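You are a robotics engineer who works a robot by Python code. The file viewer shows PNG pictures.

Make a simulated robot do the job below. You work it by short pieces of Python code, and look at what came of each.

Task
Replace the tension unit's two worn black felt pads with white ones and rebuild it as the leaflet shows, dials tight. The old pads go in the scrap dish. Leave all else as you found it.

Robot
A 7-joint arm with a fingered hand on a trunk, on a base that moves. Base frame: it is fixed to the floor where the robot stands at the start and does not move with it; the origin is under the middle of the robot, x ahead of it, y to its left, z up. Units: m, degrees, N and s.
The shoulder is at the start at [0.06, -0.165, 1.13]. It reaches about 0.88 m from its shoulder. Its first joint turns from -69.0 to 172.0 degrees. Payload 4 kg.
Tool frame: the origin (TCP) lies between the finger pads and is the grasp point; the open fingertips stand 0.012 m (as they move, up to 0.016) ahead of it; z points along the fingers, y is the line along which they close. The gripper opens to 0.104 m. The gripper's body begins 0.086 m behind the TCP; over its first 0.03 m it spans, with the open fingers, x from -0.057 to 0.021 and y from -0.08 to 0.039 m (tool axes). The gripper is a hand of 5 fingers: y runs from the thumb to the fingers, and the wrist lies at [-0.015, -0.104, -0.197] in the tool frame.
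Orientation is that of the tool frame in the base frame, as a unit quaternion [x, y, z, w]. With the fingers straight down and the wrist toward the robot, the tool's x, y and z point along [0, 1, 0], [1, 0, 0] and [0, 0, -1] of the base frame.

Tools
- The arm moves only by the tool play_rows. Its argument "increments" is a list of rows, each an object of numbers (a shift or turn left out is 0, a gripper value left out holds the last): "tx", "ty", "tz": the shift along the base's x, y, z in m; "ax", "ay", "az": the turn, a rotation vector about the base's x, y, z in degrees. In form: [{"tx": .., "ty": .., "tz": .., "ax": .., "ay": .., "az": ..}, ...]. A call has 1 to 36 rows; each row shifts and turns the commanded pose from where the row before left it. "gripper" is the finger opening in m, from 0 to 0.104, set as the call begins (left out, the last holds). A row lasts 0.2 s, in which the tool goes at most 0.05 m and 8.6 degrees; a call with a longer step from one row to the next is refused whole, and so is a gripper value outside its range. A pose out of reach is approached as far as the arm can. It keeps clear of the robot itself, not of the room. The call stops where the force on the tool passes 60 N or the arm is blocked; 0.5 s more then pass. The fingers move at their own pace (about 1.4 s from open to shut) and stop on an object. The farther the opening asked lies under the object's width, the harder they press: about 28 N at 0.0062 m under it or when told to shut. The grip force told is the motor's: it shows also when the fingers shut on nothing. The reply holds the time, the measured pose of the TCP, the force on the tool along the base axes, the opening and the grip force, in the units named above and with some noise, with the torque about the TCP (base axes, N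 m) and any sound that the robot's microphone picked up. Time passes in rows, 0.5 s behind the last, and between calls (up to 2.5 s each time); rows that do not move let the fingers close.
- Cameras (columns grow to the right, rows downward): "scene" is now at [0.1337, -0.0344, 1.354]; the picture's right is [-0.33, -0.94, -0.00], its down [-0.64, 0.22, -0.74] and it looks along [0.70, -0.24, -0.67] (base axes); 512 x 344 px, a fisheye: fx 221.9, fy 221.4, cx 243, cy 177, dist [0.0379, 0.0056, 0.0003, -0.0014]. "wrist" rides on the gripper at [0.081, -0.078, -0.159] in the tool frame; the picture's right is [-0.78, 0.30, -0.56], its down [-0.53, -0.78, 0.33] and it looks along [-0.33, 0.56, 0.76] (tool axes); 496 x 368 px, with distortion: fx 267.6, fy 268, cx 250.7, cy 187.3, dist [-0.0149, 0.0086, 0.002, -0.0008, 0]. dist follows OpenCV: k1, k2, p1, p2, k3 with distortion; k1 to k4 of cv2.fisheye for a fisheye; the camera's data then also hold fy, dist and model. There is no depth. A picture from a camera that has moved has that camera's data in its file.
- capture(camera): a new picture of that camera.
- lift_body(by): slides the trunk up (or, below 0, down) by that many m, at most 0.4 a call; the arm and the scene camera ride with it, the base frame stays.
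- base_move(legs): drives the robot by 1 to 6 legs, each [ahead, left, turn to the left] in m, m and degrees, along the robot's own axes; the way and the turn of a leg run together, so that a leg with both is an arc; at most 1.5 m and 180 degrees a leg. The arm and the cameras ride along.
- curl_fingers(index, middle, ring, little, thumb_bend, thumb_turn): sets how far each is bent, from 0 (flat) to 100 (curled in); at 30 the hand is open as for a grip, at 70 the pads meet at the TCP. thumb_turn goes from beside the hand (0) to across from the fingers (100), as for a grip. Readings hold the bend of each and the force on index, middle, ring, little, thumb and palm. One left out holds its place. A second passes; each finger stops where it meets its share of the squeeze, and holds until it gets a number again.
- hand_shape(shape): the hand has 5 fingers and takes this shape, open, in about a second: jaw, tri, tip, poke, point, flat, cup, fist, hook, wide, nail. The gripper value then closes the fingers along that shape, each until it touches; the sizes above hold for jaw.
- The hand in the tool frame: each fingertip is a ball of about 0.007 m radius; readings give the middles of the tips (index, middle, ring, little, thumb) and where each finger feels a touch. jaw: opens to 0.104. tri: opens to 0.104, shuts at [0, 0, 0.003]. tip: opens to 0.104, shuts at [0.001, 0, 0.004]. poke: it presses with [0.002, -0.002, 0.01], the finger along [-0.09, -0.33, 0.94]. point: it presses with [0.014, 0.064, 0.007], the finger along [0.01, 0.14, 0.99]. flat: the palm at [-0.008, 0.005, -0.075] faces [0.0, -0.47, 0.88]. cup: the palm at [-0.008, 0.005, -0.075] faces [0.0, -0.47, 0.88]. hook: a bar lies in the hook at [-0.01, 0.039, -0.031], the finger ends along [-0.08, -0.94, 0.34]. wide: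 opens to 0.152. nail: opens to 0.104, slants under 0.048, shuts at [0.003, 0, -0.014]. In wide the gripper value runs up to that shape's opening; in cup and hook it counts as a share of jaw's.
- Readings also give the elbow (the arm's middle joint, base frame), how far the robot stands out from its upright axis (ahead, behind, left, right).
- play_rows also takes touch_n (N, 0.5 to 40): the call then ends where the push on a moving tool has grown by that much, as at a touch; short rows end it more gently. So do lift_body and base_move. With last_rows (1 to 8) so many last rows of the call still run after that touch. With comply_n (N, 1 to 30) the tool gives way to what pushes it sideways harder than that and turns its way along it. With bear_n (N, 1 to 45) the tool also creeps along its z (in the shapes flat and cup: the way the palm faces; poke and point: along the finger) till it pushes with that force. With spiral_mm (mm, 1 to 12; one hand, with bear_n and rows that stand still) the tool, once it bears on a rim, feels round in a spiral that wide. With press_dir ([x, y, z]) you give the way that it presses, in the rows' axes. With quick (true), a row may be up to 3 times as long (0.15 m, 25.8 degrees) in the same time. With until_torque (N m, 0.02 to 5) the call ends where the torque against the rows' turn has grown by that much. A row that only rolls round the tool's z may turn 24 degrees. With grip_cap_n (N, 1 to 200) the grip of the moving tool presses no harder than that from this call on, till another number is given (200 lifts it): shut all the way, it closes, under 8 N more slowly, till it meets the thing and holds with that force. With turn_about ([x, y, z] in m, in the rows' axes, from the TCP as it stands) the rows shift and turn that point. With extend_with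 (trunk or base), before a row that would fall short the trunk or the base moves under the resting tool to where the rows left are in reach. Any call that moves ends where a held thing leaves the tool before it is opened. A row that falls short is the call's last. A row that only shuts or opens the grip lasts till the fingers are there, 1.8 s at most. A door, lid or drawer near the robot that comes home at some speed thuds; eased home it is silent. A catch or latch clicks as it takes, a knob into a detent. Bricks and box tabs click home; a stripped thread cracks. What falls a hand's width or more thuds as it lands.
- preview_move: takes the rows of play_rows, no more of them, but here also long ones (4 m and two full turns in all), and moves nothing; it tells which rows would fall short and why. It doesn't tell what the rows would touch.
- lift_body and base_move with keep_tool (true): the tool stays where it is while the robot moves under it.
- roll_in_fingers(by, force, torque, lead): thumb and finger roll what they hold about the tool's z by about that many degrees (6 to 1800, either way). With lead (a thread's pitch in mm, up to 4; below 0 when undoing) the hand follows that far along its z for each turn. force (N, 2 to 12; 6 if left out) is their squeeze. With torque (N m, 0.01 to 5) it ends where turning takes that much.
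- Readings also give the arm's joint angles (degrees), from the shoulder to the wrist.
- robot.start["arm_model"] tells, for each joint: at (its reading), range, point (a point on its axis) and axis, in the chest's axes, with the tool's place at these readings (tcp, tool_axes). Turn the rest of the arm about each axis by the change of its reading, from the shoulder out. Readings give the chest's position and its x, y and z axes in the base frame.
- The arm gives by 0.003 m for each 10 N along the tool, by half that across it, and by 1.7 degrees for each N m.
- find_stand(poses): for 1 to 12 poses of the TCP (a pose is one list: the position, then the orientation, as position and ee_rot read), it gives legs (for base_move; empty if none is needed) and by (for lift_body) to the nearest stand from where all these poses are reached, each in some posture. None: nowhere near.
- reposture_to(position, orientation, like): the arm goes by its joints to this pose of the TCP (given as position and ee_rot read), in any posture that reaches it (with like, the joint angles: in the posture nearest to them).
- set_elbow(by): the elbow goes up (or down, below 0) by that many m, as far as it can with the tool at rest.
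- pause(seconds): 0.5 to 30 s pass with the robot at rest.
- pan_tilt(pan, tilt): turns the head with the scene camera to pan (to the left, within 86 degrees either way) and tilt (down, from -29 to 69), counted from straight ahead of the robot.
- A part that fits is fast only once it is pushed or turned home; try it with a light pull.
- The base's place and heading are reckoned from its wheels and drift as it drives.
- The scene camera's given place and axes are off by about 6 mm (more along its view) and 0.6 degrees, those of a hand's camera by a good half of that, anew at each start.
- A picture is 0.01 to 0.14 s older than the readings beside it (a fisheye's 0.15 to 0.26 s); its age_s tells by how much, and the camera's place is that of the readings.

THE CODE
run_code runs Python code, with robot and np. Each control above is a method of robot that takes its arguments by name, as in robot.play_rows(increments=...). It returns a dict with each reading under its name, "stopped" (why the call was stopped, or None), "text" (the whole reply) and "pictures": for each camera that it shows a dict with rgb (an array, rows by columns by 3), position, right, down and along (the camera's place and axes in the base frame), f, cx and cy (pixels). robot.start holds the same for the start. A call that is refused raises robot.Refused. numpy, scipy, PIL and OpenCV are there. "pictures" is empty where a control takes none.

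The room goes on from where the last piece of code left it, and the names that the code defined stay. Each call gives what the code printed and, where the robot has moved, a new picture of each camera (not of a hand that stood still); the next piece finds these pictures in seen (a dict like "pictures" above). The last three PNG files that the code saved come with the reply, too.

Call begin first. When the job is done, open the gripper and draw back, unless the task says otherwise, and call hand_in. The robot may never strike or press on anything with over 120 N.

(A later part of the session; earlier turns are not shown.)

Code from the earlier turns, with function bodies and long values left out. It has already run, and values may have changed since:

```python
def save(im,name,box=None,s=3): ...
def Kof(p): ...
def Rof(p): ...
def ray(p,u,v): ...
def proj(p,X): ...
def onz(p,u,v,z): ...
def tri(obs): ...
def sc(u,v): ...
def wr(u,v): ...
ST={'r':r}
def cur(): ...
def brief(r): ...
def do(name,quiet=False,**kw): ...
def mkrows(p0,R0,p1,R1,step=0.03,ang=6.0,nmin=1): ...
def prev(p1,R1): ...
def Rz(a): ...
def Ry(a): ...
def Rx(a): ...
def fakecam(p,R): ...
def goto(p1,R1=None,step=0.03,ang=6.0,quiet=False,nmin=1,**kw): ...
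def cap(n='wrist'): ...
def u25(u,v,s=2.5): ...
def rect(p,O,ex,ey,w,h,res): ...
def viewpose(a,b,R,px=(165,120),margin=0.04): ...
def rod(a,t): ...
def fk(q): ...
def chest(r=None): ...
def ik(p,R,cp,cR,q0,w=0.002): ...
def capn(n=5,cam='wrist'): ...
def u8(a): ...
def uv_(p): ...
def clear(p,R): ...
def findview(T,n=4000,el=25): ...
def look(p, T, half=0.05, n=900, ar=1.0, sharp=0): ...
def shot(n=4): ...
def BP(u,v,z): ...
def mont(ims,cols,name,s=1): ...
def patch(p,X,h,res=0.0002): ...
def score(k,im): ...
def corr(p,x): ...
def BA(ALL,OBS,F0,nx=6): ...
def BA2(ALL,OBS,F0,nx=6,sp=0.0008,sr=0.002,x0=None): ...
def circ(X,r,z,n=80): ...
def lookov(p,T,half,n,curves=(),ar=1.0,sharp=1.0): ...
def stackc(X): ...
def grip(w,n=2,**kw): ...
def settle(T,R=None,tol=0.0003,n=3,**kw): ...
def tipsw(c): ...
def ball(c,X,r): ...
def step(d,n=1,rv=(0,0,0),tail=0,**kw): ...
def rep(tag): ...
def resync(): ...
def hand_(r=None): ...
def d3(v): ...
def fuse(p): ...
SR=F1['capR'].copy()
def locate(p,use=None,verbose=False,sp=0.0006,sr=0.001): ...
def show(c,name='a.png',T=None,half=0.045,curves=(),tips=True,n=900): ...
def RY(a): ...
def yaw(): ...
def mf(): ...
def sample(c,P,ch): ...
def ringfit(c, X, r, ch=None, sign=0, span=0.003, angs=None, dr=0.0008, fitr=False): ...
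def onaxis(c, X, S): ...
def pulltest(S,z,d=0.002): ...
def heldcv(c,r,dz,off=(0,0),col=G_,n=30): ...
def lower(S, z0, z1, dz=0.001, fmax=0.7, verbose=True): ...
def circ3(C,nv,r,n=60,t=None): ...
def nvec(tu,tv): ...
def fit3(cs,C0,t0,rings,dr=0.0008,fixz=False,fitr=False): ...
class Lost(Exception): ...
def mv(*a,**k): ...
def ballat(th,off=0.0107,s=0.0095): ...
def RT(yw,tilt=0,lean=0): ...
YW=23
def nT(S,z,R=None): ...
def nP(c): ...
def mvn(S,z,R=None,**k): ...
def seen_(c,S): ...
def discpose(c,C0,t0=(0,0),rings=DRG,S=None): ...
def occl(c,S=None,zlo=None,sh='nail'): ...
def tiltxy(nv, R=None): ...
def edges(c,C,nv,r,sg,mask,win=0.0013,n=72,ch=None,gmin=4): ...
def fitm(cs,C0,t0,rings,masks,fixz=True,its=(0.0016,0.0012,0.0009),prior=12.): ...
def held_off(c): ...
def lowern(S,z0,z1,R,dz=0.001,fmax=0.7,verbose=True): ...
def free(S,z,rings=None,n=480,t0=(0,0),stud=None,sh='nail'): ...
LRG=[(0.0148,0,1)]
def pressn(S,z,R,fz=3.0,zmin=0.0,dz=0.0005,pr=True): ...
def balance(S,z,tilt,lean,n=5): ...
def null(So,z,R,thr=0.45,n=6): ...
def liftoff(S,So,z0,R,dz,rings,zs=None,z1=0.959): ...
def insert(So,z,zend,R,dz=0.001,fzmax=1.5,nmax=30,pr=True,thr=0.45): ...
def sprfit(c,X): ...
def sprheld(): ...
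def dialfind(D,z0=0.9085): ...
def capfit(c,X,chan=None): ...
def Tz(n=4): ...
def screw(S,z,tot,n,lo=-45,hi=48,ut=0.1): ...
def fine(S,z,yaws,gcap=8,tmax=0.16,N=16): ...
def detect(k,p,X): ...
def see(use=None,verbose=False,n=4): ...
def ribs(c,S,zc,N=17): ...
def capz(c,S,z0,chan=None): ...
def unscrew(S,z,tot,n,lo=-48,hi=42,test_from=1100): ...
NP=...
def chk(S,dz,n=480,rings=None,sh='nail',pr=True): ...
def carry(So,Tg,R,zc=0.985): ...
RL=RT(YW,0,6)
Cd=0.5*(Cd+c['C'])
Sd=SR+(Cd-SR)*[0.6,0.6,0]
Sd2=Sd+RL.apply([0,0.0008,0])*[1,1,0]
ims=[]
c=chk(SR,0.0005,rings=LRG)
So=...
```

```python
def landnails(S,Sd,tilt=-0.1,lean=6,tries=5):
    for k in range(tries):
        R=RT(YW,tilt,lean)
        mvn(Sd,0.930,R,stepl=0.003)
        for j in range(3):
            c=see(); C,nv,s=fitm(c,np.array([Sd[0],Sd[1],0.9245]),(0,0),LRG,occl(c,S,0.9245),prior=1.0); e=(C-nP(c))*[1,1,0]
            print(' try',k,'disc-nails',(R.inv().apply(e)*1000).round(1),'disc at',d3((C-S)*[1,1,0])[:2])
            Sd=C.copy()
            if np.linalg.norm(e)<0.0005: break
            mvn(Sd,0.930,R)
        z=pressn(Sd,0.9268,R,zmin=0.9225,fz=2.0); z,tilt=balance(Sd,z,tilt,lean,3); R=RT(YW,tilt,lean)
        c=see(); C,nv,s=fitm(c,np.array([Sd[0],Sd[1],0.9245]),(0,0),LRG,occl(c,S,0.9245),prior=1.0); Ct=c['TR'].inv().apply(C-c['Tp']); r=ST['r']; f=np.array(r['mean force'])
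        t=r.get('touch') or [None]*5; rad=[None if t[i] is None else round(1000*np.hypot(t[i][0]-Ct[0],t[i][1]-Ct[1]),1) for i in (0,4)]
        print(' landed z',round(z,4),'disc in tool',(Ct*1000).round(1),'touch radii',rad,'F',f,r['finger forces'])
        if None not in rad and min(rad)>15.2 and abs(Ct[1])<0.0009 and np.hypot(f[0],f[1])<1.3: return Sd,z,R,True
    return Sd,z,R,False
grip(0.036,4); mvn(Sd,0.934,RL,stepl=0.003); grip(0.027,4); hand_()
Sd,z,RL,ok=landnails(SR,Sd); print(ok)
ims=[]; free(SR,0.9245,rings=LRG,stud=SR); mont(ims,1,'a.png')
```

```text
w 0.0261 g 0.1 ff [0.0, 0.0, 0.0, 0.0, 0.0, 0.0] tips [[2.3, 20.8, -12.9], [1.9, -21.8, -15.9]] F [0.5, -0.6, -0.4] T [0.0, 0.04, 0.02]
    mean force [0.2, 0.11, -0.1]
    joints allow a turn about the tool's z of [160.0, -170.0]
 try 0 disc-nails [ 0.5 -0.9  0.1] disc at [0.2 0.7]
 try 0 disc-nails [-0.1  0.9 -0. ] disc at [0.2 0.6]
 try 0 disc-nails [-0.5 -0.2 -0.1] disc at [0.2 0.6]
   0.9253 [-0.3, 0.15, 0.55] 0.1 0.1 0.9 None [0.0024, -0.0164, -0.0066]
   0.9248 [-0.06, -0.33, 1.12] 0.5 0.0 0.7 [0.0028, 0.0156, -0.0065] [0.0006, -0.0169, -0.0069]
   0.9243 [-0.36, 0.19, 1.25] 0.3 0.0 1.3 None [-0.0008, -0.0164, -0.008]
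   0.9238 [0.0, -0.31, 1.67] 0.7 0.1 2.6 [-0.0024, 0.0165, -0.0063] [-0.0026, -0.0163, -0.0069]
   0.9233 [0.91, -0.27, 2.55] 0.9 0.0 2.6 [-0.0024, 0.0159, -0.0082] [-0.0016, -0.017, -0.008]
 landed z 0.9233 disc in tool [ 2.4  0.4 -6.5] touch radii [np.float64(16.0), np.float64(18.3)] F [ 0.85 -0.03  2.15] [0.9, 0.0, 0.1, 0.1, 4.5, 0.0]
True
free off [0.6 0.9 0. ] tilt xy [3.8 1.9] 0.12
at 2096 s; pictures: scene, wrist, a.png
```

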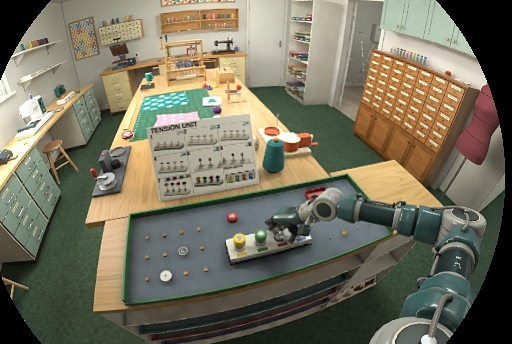

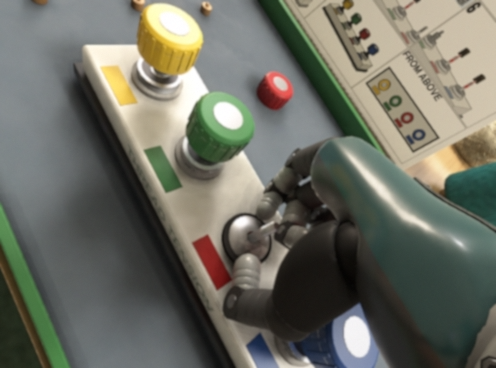

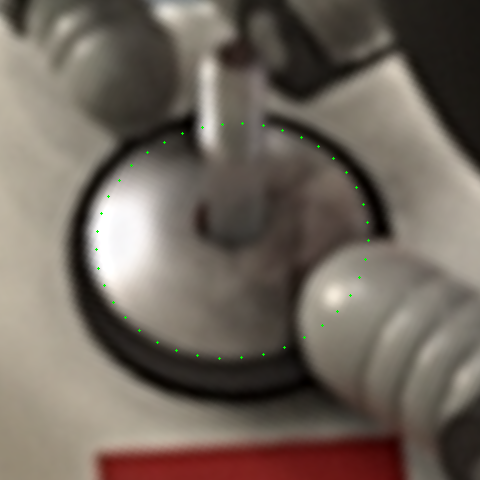

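```python
r=grip(0.012,10,grip_cap_n=5)
print(r['text'] if isinstance(r,dict) and 'text' in r else r)
```

```text
time_s: 2098.2
position: [0.5561, -0.3683, 0.9177]
ee_rot: [0.544, 0.838, 0.03, -0.043]
contact_force: [-3.2, -0.8, 4.4]
mean force: [-2.27, -0.97, 4.61]
torque: [0.03, 0.0, -0.02]
width: 0.0241
grip_force: 5.5
shape: nail
bend: [72.0, 100.0, 100.0, 100.0, 50.0, 100.0]
finger forces: [6.2, 0.0, 0.1, 0.1, 10.1, 0.1]
fingertips: [[0.0024, 0.0194, -0.0139], [-0.0091, -0.003, -0.0573], [-0.0245, -0.0066, -0.0644], [-0.0369, -0.0057, -0.0693], [0.0016, -0.0204, -0.0143]]
touch: [[0.0058, 0.0146, -0.0062], -, -, -, [0.0007, -0.0148, -0.0086]]
joint angles: [63.3, 72.4, -87.6, 104.0, 86.8, -33.1, -7.1]
elbow: [0.1934, -0.5328, 1.2292]
joints allow a turn about the tool's z of: [0.0, -170.0]
trunk travel left (down, up): [-0.778, 0.132]
robot x, y, heading: [0.1265, -0.026, -11.9]
stands out: [0.553, 0.24, 0.24, 0.554]
chest position: [0.1245, -0.0314, 1.2828]
chest axes: [[0.9788, -0.2049, -0.0009], [0.2049, 0.9788, 0.0036], [0.0001, -0.0038, 1.0]]
head pan, tilt: [-15.0, 40.0]
at 2098 s; pictures: scene, wrist
```

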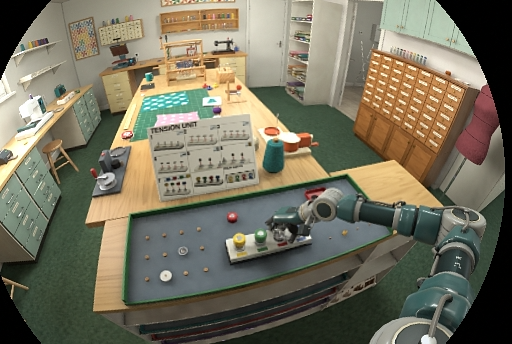

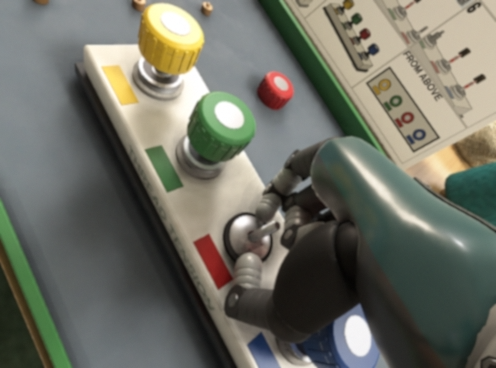

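```python
ims=[]
print(Sd,z,NP)
r=mvn(Sd,z+0.002,RL)
print(r['width'],r['contact_force'],r['finger_forces'] if 'finger_forces' in r else list(r.keys()))
So=null(Sd,z+0.002,RL)
print(So, d3(So-SR) if False else '')
c=chk(SR,0.0005,rings=LRG)
print(c)
mont(ims,1,'a.png')
```

```text
[ 0.5558 -0.3662  0.9245] 0.9233000000000003 [ 0.0023  0.     -0.0066]
0.0241 [-2.6, -1.3, 4.0] ['stopped', 'text', 'time_s', 'position', 'ee_rot', 'contact_force', 'torque', 'width', 'grip_force', 'shape', 'bend', 'finger forces', 'fingertips', 'touch', 'joint angles', 'elbow', "joints allow a turn about the tool's z of", 'trunk travel left (down, up)', 'robot x, y, heading', 'stands out', 'chest position', 'chest axes', 'head pan, tilt', 'pictures']
[ 0.5553 -0.367   0.9245] 
nail [ -0.1  -0.5 924.5] off [ 1.2  1.1 -0.4] tilt xy [ 2.9 -2.1] 0.12 w 0.0237 ff 5.6 0.0 6.7 F [0.2, -0.06, 2.46] touch [[0.006, 0.015, -0.0075], [0.0008, -0.0149, -0.0067]]
{'position': array([ 0.4641, -0.3415,  1.0768]), 'right': array([ 0.6074, -0.6376,  0.4738]), 'down': array([-0.5039, -0.7703, -0.3908]), 'along': array([ 0.6141, -0.0013, -0.7892]), 'f': 267.6, 'cx': 250.7, 'cy': 187.3, 'fy': 268.0, 'dist': array([-0.0149,  0.0086,  0.002 , -0.0008,  0.    ]), 'model': 'radial', 'age_s': 0.039, 'rgb': array([[[132.75, 138.25, 140.25],
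        [133.25, 139.  , 140.75],
        [133.25, 138.75, 140.75],
        ...,
        [200.75, 189.75, 168.75],
        [201.25, 190.5 , 169.25],
        [200.75, 189.75, 169.  ]],

       [[132.  , 138.  , 139.5 ],
        [132.5 , 138.25, 140.  ],
        [132.75, 138.5 , 140.  ],
        ...,
        [201.25, 190.  , 168.25],
        [200.5 , 189.25, 168.  ],
        [201.25, 190.5 , 168.75]],

       [[132.25, 138.  , 139.75],
        [133.  , 138.25, 140.25],
        [132.25, 137.75, 139.5 ],
        ...,
        [201.  , 189.5 , 168.  ],
        [200.75, 189.5 , 167.75],
        [201.  , 189.75, 168.25]],

       ...,

       [[ 40.25,  46.  ,  32.25],
        [ 40.25,  46.5 ,  32.5 ],
        [ 40.75,  46.5 ,  33.  ],
        ...,
        [ 41.  ,  36.5 ,  31.5 ],
        [ 43.25,  38.5 ,  33.  ],
        [ 46.5 ,  42.  ,  36.25]],

       [[ 41.25,  47.  ,  33.5 ],
        [ 41.  ,  47.  ,  33.5 ],
        [ 42.  ,  47.75,  34.  ],
        ...,
        [ 31.75,  28.5 ,  24.  ],
        [ 33.  ,  29.25,  24.75],
        [ 34.75,  30.75,  26.25]],

       [[ 41.25,  46.25,  33.25],
        [ 41.75,  47.5 ,  34.25],
        [ 42.25,  47.75,  34.5 ],
        ...,
        [ 29.75,  26.25,  23.  ],
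        [ 30.  ,  26.75,  23.25],
        [ 29.75,  26.  ,  22.25]]], shape=(368, 496, 3), dtype=float32), 'tp': array([ 0.5555, -0.3685,  0.9173]), 'tq': array([ 0.544,  0.838,  0.03 , -0.043]), 'q': [63.2, 72.7, -87.5, 104.2, 86.9, -33.1, -7.4], 'r': {'stopped': None, 'text': 'time_s: 2104.5\nposition: [0.5555, -0.3685, 0.9173]\nee_rot: [0.544, 0.838, 0.03, -0.043]\ncontact_force: [0.8, -0.4, 2.4]\nmean force: [0.2, -0.06, 2.46]\ntorque: [0.02, 0.01, 0.0]\nwidth: 0.0237\ngrip_force: 5.0\nshape: nail\nbend: [71.0, 100.0, 100.0, 100.0, 50.0, 100.0]\nfinger forces: [5.6, 0.0, 0.0, 0.1, 6.7, 0.0]\nfingertips: [[0.0024, 0.0194, -0.0139], [-0.0091, -0.003, -0.0573], [-0.025, -0.0048, -0.0641], [-0.0369, -0.0057, -0.0693], [0.0024, -0.0201, -0.0144]]\ntouch: [[0.006, 0.015, -0.0075], -, -, -, [0.0008, -0.0149, -0.0067]]\njoint angles: [63.2, 72.7, -87.5, 104.2, 86.9, -33.1, -7.4]\nelbow: [0.1868, -0.5315, 1.2293]\ntrunk travel left (down, up): [-0.778, 0.132]\nrobot x, y, heading: [0.1265, -0.026, -11.9]\nstands out: [0.553, 0.24, 0.24, 0.555]\nchest position: [0.1251, -0.0309, 1.2844]\nchest axes: [[0.9788, -0.2048, -0.0017], [0.2048, 0.9788, 0.0035], [0.0009, -0.0038, 1.0]]\nhead pan, tilt: [-15.0, 40.0]', 'time_s': 2104.5, 'position': [0.5555, -0.3685, 0.9173], 'ee_rot': [0.544, 0.838, 0.03, -0.043], 'contact_force': [0.8, -0.4, 2.4], 'mean force': [0.2, -0.06, 2.46], 'torque': [0.02, 0.01, 0.0], 'width': 0.0237, 'grip_force': 5.0, 'shape': 'nail', 'bend': [71.0, 100.0, 100.0, 100.0, 50.0, 100.0], 'finger forces': [5.6, 0.0, 0.0, 0.1, 6.7, 0.0], 'fingertips': [[0.0024, 0.0194, -0.0139], [-0.0091, -0.003, -0.0573], [-0.025, -0.0048, -0.0641], [-0.0369, -0.0057, -0.0693], [0.0024, -0.0201, -0.0144]], 'touch': [[0.006, 0.015, -0.0075], None, None, None, [0.0008, -0.0149, -0.0067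]], 'joint angles': [63.2, 72.7, -87.5, 104.2, 86.9, -33.1, -7.4], 'elbow': [0.1868, -0.5315, 1.2293], 'trunk travel left (down, up)': [-0.778, 0.132], 'robot x, y, heading': [0.1265, -0.026, -11.9], 'stands out': [0.553, 0.24, 0.24, 0.555], 'chest position': [0.1251, -0.0309, 1.2844], 'chest axes': [[0.9788, -0.2048, -0.0017], [0.2048, 0.9788, 0.0035], [0.0009, -0.0038, 1.0]], 'head pan, tilt': [-15.0, 40.0], 'pictures': {}}, 'TR': Rotation.from_matrix(array([[-0.4062,  0.9129, -0.0394],
                            [ 0.9077,  0.4081,  0.0981],
                            [ 0.1057,  0.004 , -0.9944]])), 'Tp': array([ 0.5559, -0.3686,  0.9177]), 'err': array([ 0.0004, -0.0001,  0.0004]), 'nlm': 5, 'C': array([ 0.5557, -0.3658,  0.925 ]), 'nv': array([-0.0525,  0.0317,  0.9981])}
at 2105 s; pictures: scene, wrist, a.png
```

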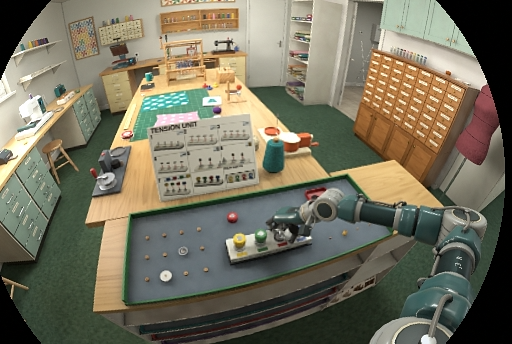

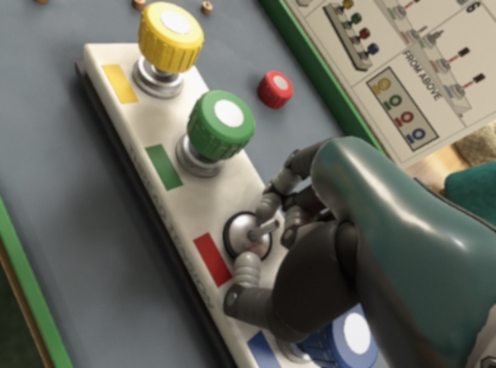

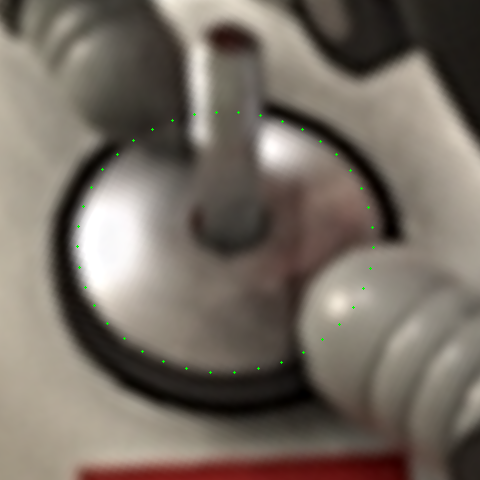

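```python
ims=[]
z2=z+0.004
r=mvn(So,z2,RL)
So=null(So,z2,RL)
print(So)
c=chk(SR,0.0005,rings=LRG)
mont(ims,1,'a.png')
```

```text
[ 0.5553 -0.367   0.9245]
nail [  0.3  -0.8 926.5] off [ 2.   0.6 -0.3] tilt xy [12.1 -4.4] 0.16 w 0.0178 ff 1.1 0.0 1.1 F [0.13, 0.14, 1.34] touch [[0.0058, 0.0104, -0.0078], [0.0012, -0.0097, -0.0088]]
at 2106 s; pictures: scene, wrist, a.png
```

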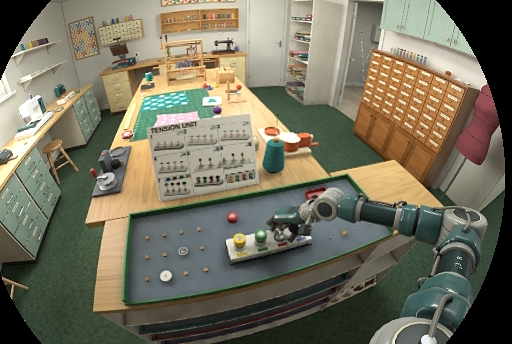

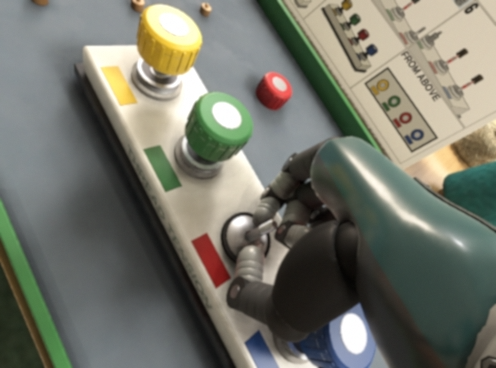

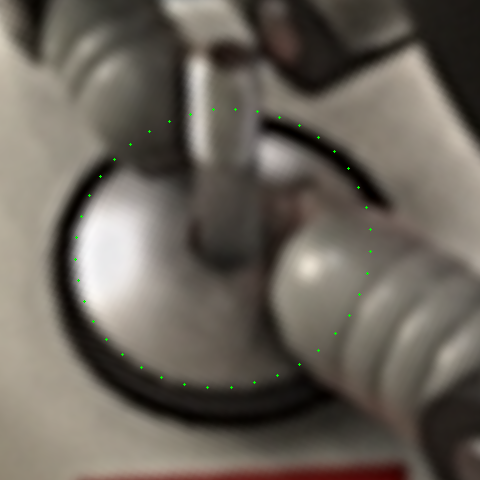

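```python
r=mvn(So,z+0.008,RL)
r=grip(0.030,5)
print(r['width'],r['contact_force'])
import dis,inspect
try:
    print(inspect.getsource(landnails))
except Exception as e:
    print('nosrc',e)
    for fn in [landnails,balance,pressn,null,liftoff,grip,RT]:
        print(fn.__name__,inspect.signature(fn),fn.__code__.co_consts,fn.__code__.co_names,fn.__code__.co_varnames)
```

```text
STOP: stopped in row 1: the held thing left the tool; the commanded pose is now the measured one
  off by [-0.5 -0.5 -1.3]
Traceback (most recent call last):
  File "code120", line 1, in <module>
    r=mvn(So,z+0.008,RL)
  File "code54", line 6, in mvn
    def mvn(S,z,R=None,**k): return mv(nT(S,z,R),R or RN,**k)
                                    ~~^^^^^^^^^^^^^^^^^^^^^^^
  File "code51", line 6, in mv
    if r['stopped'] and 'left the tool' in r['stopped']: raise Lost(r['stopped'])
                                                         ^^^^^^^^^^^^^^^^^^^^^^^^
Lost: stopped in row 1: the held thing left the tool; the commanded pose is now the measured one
at 2107 s; pictures: scene, wrist
```

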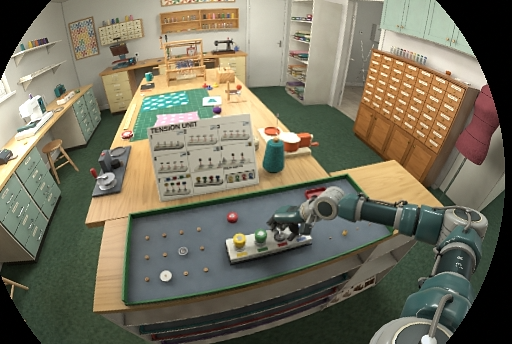

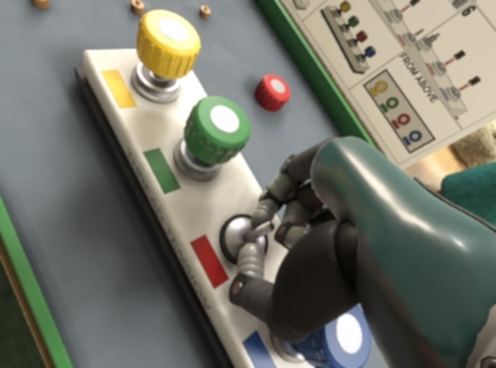

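```python
r=grip(0.030,5)
print(r['width'],r['contact_force'],r['position'])
import dis,inspect,io
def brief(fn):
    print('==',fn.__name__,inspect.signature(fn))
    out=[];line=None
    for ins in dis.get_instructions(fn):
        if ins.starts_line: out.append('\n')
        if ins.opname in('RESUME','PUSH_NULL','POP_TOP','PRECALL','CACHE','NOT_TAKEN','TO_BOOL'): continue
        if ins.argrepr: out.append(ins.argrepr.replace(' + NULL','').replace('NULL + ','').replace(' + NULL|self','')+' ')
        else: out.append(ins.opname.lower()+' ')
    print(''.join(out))
for fn in [landnails,balance,pressn,null,liftoff,grip,RT]: brief(fn)
```

```text
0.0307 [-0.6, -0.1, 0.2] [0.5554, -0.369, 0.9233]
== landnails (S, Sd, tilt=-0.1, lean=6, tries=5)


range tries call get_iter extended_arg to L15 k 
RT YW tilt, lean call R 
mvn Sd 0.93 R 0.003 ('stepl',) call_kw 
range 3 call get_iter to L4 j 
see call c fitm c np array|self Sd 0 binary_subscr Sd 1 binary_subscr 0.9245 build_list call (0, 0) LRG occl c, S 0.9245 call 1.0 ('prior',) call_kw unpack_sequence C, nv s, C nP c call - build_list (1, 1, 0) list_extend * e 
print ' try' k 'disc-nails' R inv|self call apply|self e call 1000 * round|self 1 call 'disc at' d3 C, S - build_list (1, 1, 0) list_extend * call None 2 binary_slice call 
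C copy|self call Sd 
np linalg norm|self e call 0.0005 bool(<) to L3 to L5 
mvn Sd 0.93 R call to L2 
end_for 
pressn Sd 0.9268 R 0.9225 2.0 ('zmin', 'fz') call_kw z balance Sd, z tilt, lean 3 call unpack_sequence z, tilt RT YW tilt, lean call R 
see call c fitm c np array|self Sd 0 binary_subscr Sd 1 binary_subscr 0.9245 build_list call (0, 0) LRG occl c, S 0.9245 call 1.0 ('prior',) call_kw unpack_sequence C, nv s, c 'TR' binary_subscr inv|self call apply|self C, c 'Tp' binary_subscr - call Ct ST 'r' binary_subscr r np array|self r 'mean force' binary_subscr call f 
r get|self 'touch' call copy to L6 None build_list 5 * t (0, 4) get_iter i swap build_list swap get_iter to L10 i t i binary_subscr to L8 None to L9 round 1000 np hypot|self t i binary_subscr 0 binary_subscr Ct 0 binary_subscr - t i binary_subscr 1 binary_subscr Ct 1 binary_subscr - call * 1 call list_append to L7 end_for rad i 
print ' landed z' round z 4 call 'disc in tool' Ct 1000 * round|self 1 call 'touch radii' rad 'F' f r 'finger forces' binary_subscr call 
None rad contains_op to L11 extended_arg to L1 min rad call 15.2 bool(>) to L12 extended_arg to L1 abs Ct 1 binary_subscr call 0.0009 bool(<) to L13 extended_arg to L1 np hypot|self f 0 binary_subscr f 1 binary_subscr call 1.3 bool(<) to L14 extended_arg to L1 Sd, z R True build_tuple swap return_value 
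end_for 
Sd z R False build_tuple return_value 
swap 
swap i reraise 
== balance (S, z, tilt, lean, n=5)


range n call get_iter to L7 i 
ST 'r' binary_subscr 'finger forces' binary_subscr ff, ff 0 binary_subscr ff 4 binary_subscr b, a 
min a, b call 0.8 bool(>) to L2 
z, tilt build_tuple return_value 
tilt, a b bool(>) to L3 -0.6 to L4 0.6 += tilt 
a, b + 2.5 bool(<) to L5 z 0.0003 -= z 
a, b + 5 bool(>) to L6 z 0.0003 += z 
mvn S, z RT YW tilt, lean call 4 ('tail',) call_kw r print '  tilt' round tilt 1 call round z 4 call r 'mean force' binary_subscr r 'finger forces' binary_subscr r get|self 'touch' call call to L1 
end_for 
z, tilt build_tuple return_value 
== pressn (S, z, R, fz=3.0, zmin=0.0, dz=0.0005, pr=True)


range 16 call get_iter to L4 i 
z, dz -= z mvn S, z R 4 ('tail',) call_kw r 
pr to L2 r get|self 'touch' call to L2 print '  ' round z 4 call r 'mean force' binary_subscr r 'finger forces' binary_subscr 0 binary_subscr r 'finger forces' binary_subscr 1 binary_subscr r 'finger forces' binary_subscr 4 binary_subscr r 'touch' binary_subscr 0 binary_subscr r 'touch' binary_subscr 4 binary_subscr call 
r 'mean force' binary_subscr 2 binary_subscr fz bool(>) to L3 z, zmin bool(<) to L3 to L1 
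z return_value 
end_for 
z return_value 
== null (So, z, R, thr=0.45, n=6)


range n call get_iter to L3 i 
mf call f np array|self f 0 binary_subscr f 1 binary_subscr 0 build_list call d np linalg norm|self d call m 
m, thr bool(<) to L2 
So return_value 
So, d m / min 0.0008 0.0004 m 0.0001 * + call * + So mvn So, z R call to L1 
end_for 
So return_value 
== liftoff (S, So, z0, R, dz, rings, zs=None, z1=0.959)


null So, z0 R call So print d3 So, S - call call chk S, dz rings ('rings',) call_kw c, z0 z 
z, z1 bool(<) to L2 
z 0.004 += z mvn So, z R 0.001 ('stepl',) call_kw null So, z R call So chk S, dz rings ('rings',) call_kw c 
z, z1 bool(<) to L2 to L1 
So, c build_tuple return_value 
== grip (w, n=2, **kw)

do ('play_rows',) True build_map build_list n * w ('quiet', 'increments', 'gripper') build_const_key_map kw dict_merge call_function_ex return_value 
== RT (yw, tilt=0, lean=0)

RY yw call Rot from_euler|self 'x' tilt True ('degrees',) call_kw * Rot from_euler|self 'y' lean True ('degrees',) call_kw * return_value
at 2109 s; pictures: scene, wrist
```

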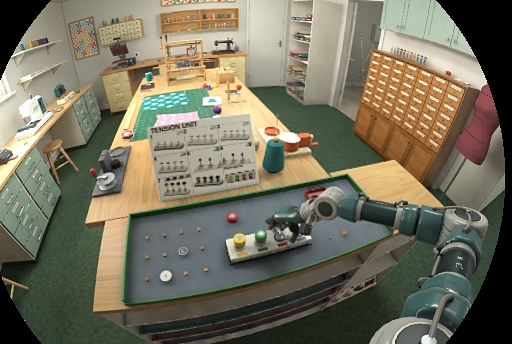

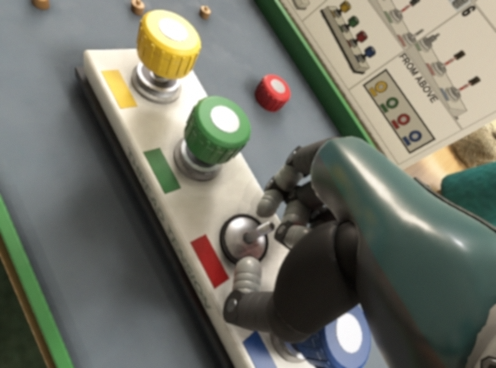

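```python
e=(RY(YW).inv()*RL).as_euler('XYZ',degrees=True); print(e)
r=grip(0.027,5); print(r['width'])
Sd,z,RL,ok=landnails(SR,Sd,tilt=e[0]+0.5,lean=6)
print(ok,z,(RY(YW).inv()*RL).as_euler('XYZ',degrees=True))
print(ST['r']['text'])
```

```text
[-0.1  6.   0. ]
0.0262
 try 0 disc-nails [ 0.3 -1.   0. ] disc at [-0.  1.]
 try 0 disc-nails [-0.1  0.5 -0. ] disc at [0.  0.8]
   0.9243 [0.29, -0.1, 1.32] 1.3 0.0 0.0 [0.0022, 0.016, -0.0064] None
   0.9238 [-0.22, 1.09, 3.49] 2.2 0.0 1.9 [0.0033, 0.0161, -0.0073] [-0.0015, -0.0164, -0.0087]
 landed z 0.9238 disc in tool [ 2.6  0.1 -6.7] touch radii [np.float64(16.1), np.float64(16.5)] F [-0.32  0.66  4.19] [2.2, 0.1, 0.0, 0.1, 2.0, 0.0]
True 0.9238000000000003 [0.4 6.  0. ]
time_s: 2119.3
position: [0.5562, -0.3672, 0.9172]
ee_rot: [0.542, 0.839, 0.027, -0.043]
contact_force: [-1.1, 1.8, 2.8]
mean force: [-0.32, 0.66, 4.19]
torque: [0.0, 0.01, 0.02]
width: 0.0271
grip_force: 0.0
shape: nail
bend: [71.0, 93.0, 95.0, 96.0, 50.0, 100.0]
finger forces: [2.2, 0.1, 0.0, 0.1, 2.0, 0.0]
fingertips: [[0.0018, 0.0211, -0.014], [-0.0089, -0.0038, -0.0473], [-0.0251, -0.0074, -0.0547], [-0.0364, -0.0077, -0.0622], [0.0014, -0.0211, -0.0153]]
touch: [[0.0034, 0.0162, -0.0073], -, -, -, [-0.0015, -0.0158, -0.0078]]
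joint angles: [63.1, 72.4, -87.2, 104.1, 86.2, -33.5, -6.7]
elbow: [0.1902, -0.5333, 1.2275]
trunk travel left (down, up): [-0.778, 0.132]
robot x, y, heading: [0.1265, -0.026, -11.9]
stands out: [0.553, 0.24, 0.24, 0.554]
chest position: [0.1248, -0.0312, 1.2839]
chest axes: [[0.9788, -0.2048, -0.0013], [0.2048, 0.9788, 0.0032], [0.0007, -0.0034, 1.0]]
head pan, tilt: [-15.0, 40.0]
at 2119 s; pictures: scene, wrist
```

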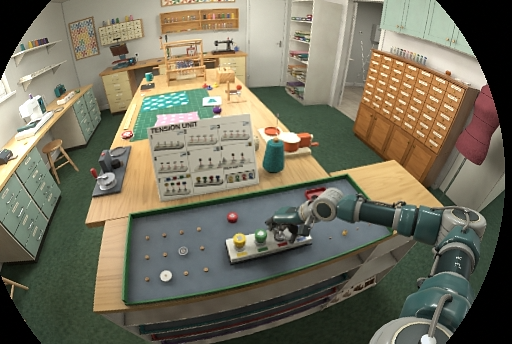

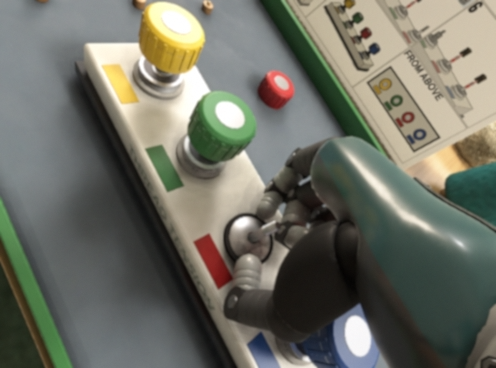

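```python
def rep(r,tag=''):
    t=r.get('touch') or [None]*5
    print(tag,'w',r['width'],'gf',r['grip_force'],'F',r.get('mean force'),'ff',r['finger forces'][0],r['finger forces'][4],'touch',t[0],t[4],'tips',r['fingertips'][0],r['fingertips'][4],'z',r['position'][2])
z=0.9234
r=mvn(Sd,z,RL,tail=4); rep(r,'pressed')
r=grip(0.012,6,grip_cap_n=5); rep(r,'cap5')
r=grip(0.012,4,grip_cap_n=5); rep(r,'cap5')
```

```text
pressed w 0.0269 gf 0.1 F [0.06, -0.07, 4.0] ff 1.8 2.3 touch [0.0028, 0.0159, -0.0069] [-0.0023, -0.0163, -0.0074] tips [0.0018, 0.0211, -0.014] [0.0014, -0.0211, -0.0153] z 0.9173
cap5 w 0.0241 gf 5.3 F [0.32, -0.57, 3.56] ff 6.4 6.6 touch [-0.0005, 0.0134, -0.0088] [-0.001, -0.014, -0.0074] tips [0.0032, 0.0192, -0.0138] [0.0021, -0.02, -0.0152] z 0.917
cap5 w 0.0241 gf 5.0 F [0.62, -0.77, 3.29] ff 6.3 6.6 touch [0.0001, 0.0144, -0.0076] [-0.0006, -0.0138, -0.0076] tips [0.0032, 0.0192, -0.0138] [0.0021, -0.02, -0.0152] z 0.917
at 2123 s; pictures: scene, wrist
```

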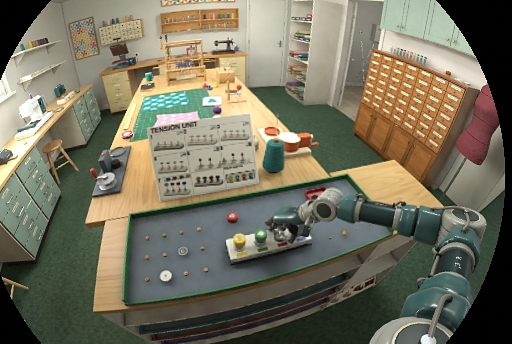

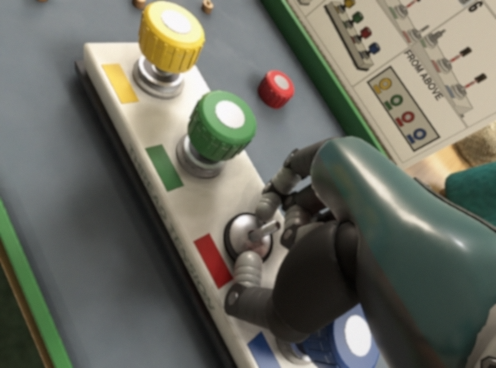

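```python
r=grip(0.008,5,grip_cap_n=8); rep(r,'cap8')
So=Sd.copy()
ims=[]
for i in range(2):
    z+=0.0005
    r=mvn(So,z,RL,tail=4); rep(r,round(z,4))
```

```text
cap8 w 0.0231 gf 8.0 F [0.41, -0.49, 3.52] ff 9.3 8.8 touch [0.0006, 0.0141, -0.0084] [-0.0022, -0.014, -0.0083] tips [0.0032, 0.0192, -0.0138] [0.0021, -0.02, -0.0152] z 0.9173
0.9239 w 0.0231 gf 7.8 F [0.08, -0.51, 3.78] ff 9.4 9.1 touch [0.0, 0.0142, -0.0078] [-0.0022, -0.0141, -0.0086] tips [0.0032, 0.0192, -0.0138] [0.0021, -0.02, -0.0152] z 0.9173
0.9244 w 0.0226 gf 8.0 F [-0.23, 0.24, 2.46] ff 8.7 8.4 touch [-0.0002, 0.0143, -0.0081] [-0.0016, -0.0142, -0.0074] tips [0.0032, 0.0192, -0.0138] [0.0021, -0.02, -0.0152] z 0.9174
at 2126 s; pictures: scene, wrist
```

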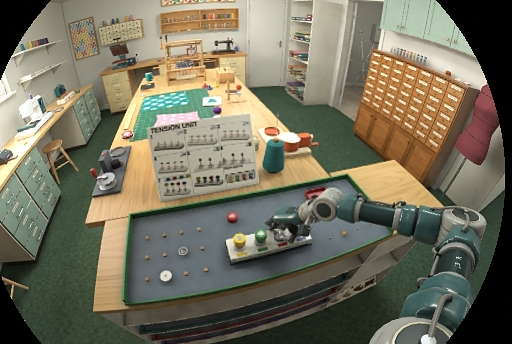

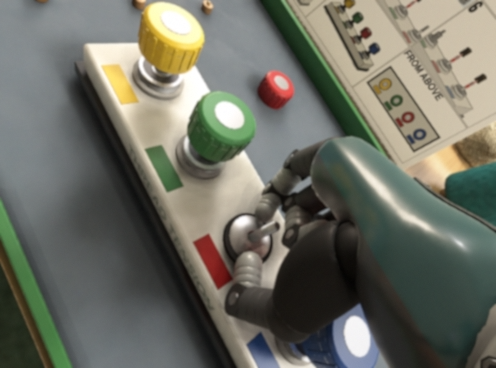

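```python
for i in range(6):
    z+=0.0006
    r=mvn(So,z,RL,tail=4); rep(r,round(z,4))
    if r['width']<0.020: break
ims=[]
c=chk(SR,0.0005,rings=LRG)
mont(ims,1,'a.png')
```

```text
0.925 w 0.0225 gf 8.2 F [-0.32, -1.75, 2.75] ff 8.2 9.4 touch [-0.001, 0.0131, -0.0083] [-0.002, -0.0132, -0.0085] tips [0.0032, 0.0192, -0.0138] [0.0021, -0.02, -0.0152] z 0.9175
0.9256 w 0.0222 gf 7.6 F [-0.06, -1.37, -0.1] ff 6.5 6.9 touch [-0.0017, 0.0139, -0.0076] [-0.002, -0.0152, -0.0066] tips [0.0037, 0.0188, -0.0134] [0.0021, -0.02, -0.0152] z 0.9187
0.9262 w 0.0222 gf 7.8 F [0.15, -1.5, -0.61] ff 6.5 6.7 touch [-0.0016, 0.0141, -0.0074] [-0.0027, -0.014, -0.0078] tips [0.0037, 0.0188, -0.0134] [0.0021, -0.02, -0.0152] z 0.9187
0.9268 w 0.0218 gf 8.0 F [0.26, -0.71, -0.16] ff 6.1 6.5 touch [-0.0016, 0.0131, -0.0074] [0.0001, -0.0133, -0.0063] tips [0.0028, 0.0176, -0.0126] [0.0036, -0.0198, -0.0144] z 0.9197
0.9274 w 0.0218 gf 7.7 F [0.66, -1.58, -0.69] ff 6.3 5.8 touch [-0.002, 0.0122, -0.0086] [-0.0004, -0.014, -0.0071] tips [0.0028, 0.0176, -0.0126] [0.0036, -0.0198, -0.0144] z 0.9199
0.928 w 0.0217 gf 8.7 F [0.82, -2.53, -1.0] ff 6.0 6.1 touch [-0.0022, 0.0133, -0.0081] [-0.0011, -0.0139, -0.0076] tips [0.0028, 0.0176, -0.0126] [0.0034, -0.0199, -0.0142] z 0.9219
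nail [  0.2   0.9 927.7] off [ 0.9 -0.4 -0.4] tilt xy [ 1.7 -2.4] 0.11 w 0.0216 ff 5.8 0.0 6.1 F [1.02, -1.91, -0.91] touch [[-0.0021, 0.0136, -0.0076], [-0.0022, -0.0141, -0.0068]]
at 2133 s; pictures: scene, wrist, a.png
```

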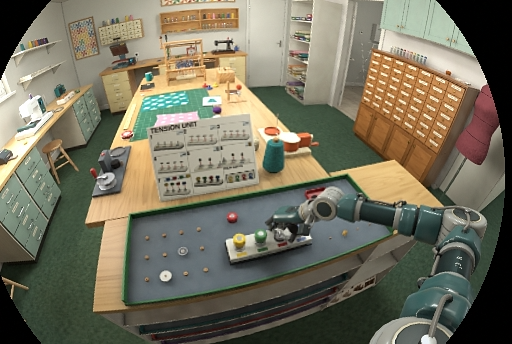

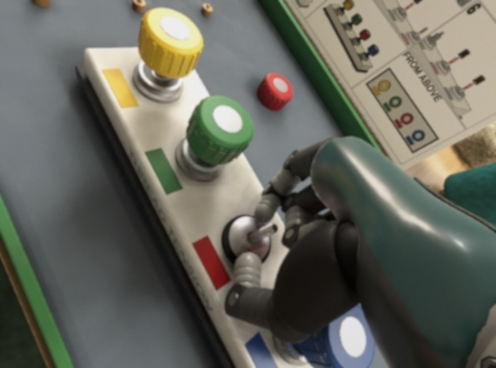

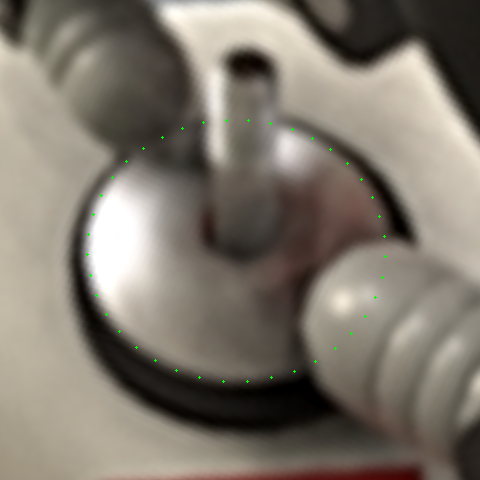

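```python
ims=[]
So=null(So,z,RL); print(d3(So-SR))
c=chk(SR,0.0005,rings=LRG)
r=grip(0.008,6); rep(r)
c=chk(SR,0.0005,rings=LRG)
mont(ims,2,'a.png')
```

```text
[  0.3   0.2 -44.7]
nail [  0.7   0.6 927.4] off [ 1.2 -0.4 -0.4] tilt xy [ 1.2 -2.4] 0.1 w 0.0215 ff 6.0 0.0 6.0 F [0.11, 0.08, -0.22] touch [[-0.0017, 0.0125, -0.0079], [-0.0005, -0.0149, -0.0071]]
 w 0.0215 gf 7.8 F [0.04, -0.15, 0.05] ff 6.0 5.9 touch [-0.0016, 0.0125, -0.0073] [-0.0008, -0.0149, -0.0072] tips [0.0028, 0.0176, -0.0126] [0.003, -0.0206, -0.0142] z 0.9209
nail [  0.7   0.5 927.6] off [ 1.2 -0.4 -0.4] tilt xy [ 1.  -2.8] 0.1 w 0.0216 ff 6.6 0.0 6.6 F [-0.03, 0.05, 0.44] touch [[-0.0022, 0.0132, -0.0081], [-0.0013, -0.0134, -0.007]]
at 2137 s; pictures: scene, wrist, a.png
```

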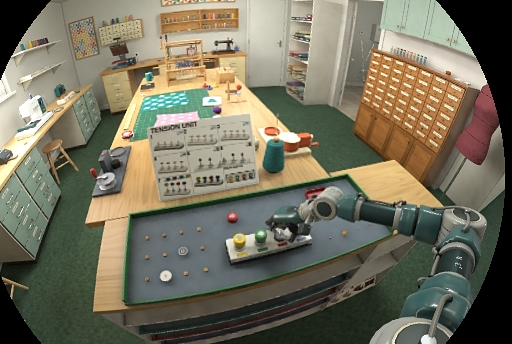

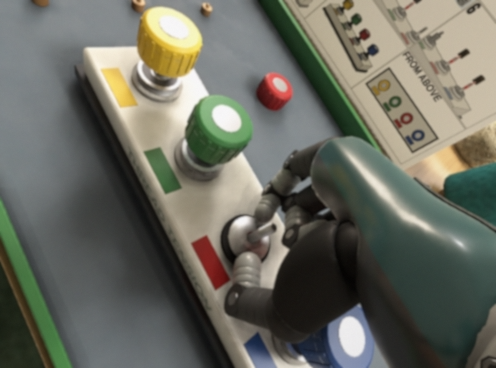

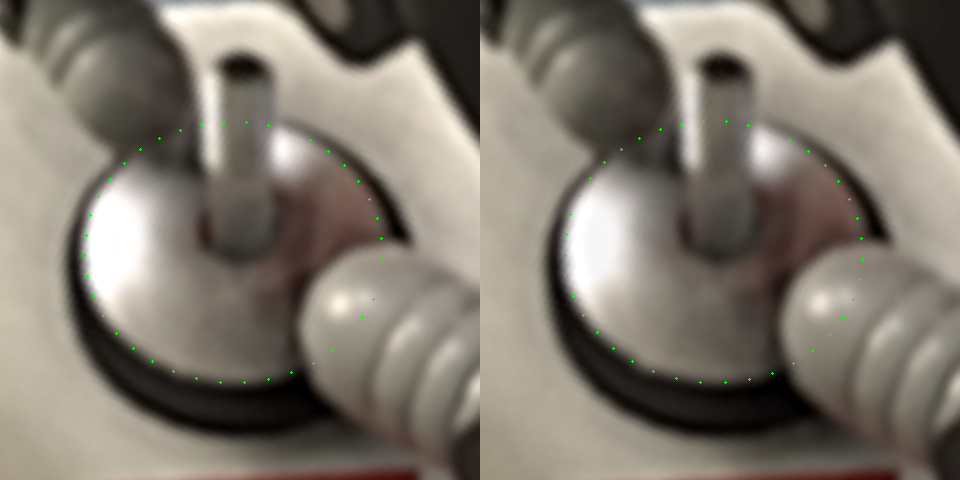

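```python
ims=[]
try:
    while z<0.9585:
        z+=0.003
        r=mvn(So,z,RL,stepl=0.00075)
        So=null(So,z,RL,thr=0.4)
        c=chk(SR,0.0005,rings=LRG)
        if ST['r']['width']<0.0205: print('width fell'); break
except Lost as e: print(e)
print(z,d3(So-SR))
mont(ims[-6:],3,'a.png')
```

```text
nail [  0.5   0.5 931.2] off [ 1.  -0.4 -0.4] tilt xy [ 2.4 -3.6] 0.1 w 0.0216 ff 6.8 0.1 6.7 F [-0.08, -0.27, 0.11] touch [[-0.0013, 0.0138, -0.0083], [-0.0009, -0.0143, -0.0075]]
nail [  0.4   0.6 932.9] off [ 1.  -0.5 -0.4] tilt xy [ 2.1 -4.1] 0.09 w 0.0216 ff 6.8 0.0 6.9 F [-0.02, 0.01, -0.12] touch [[-0.0016, 0.0126, -0.0078], [-0.0004, -0.0141, -0.007]]
nail [  0.7   0.2 936.6] off [ 1.  -0.5 -0.4] tilt xy [ 1.9 -3.5] 0.1 w 0.0216 ff 6.8 0.0 6.7 F [-0.38, -0.16, 0.05] touch [[-0.0012, 0.0134, -0.0085], [-0.0011, -0.0146, -0.0075]]
nail [  0.9   0.2 940.6] off [ 1.  -0.4 -0.4] tilt xy [ 1.9 -3.6] 0.09 w 0.0216 ff 6.8 0.1 6.8 F [0.11, 0.1, 0.12] touch [[-0.002, 0.0123, -0.0072], [-0.0006, -0.0145, -0.0071]]
nail [  0.3  -0.3 943.2] off [ 0.7  0.3 -0.4] tilt xy [3.4 0.3] 0.09 w 0.0218 ff 6.6 0.1 6.8 F [-0.42, 0.13, 0.11] touch [[-0.0019, 0.0139, -0.0067], [-0.0021, -0.0143, -0.0068]]
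nail [  0.2  -0.5 945.9] off [ 0.6  0.3 -0.4] tilt xy [ 3.  -0.5] 0.1 w 0.0218 ff 6.8 0.0 6.7 F [-0.19, 0.2, 0.25] touch [[-0.0024, 0.0144, -0.0068], [-0.0021, -0.0145, -0.0076]]
nail [ -0.4  -0.7 948.5] off [ 0.8  0.2 -0.4] tilt xy [5.2 0.2] 0.1 w 0.0218 ff 6.6 0.0 6.7 F [-0.08, 0.08, -0.34] touch [[-0.0019, 0.0134, -0.0061], [-0.0018, -0.0145, -0.0069]]
nail [  0.3  -0.2 952. ] off [ 1.1 -0.5 -0.4] tilt xy [ 4.4 -3.4] 0.08 w 0.0217 ff 6.0 0.1 6.1 F [-0.47, -0.36, 0.12] touch [[-0.0018, 0.013, -0.0083], [-0.0007, -0.0146, -0.0068]]
nail [  0.1   0.4 955. ] off [ 0.8 -0.3 -0.4] tilt xy [ 4.  -2.2] 0.08 w 0.0222 ff 7.0 0.0 7.1 F [-0.11, 0.11, 0.03] touch [[-0.0019, 0.0139, -0.0083], [-0.0022, -0.0137, -0.0072]]
nail [  1.3  -0.  957.8] off [ 0.8 -0.3 -0.4] tilt xy [ 3.7 -2.6] 0.07 w 0.0222 ff 7.1 0.1 7.1 F [0.01, -0.03, 0.18] touch [[-0.0021, 0.014, -0.0084], [-0.002, -0.0137, -0.0068]]
nail [  0.3   0.3 961.3] off [ 0.8 -0.3 -0.4] tilt xy [ 4.  -2.1] 0.08 w 0.0222 ff 7.1 0.0 7.0 F [0.06, -0.14, -0.1] touch [[-0.002, 0.0134, -0.0084], [-0.0011, -0.0138, -0.007]]
0.9610000000000002 [  0.2   0.4 -44.7]
at 2168 s; pictures: scene, wrist, a.png
```

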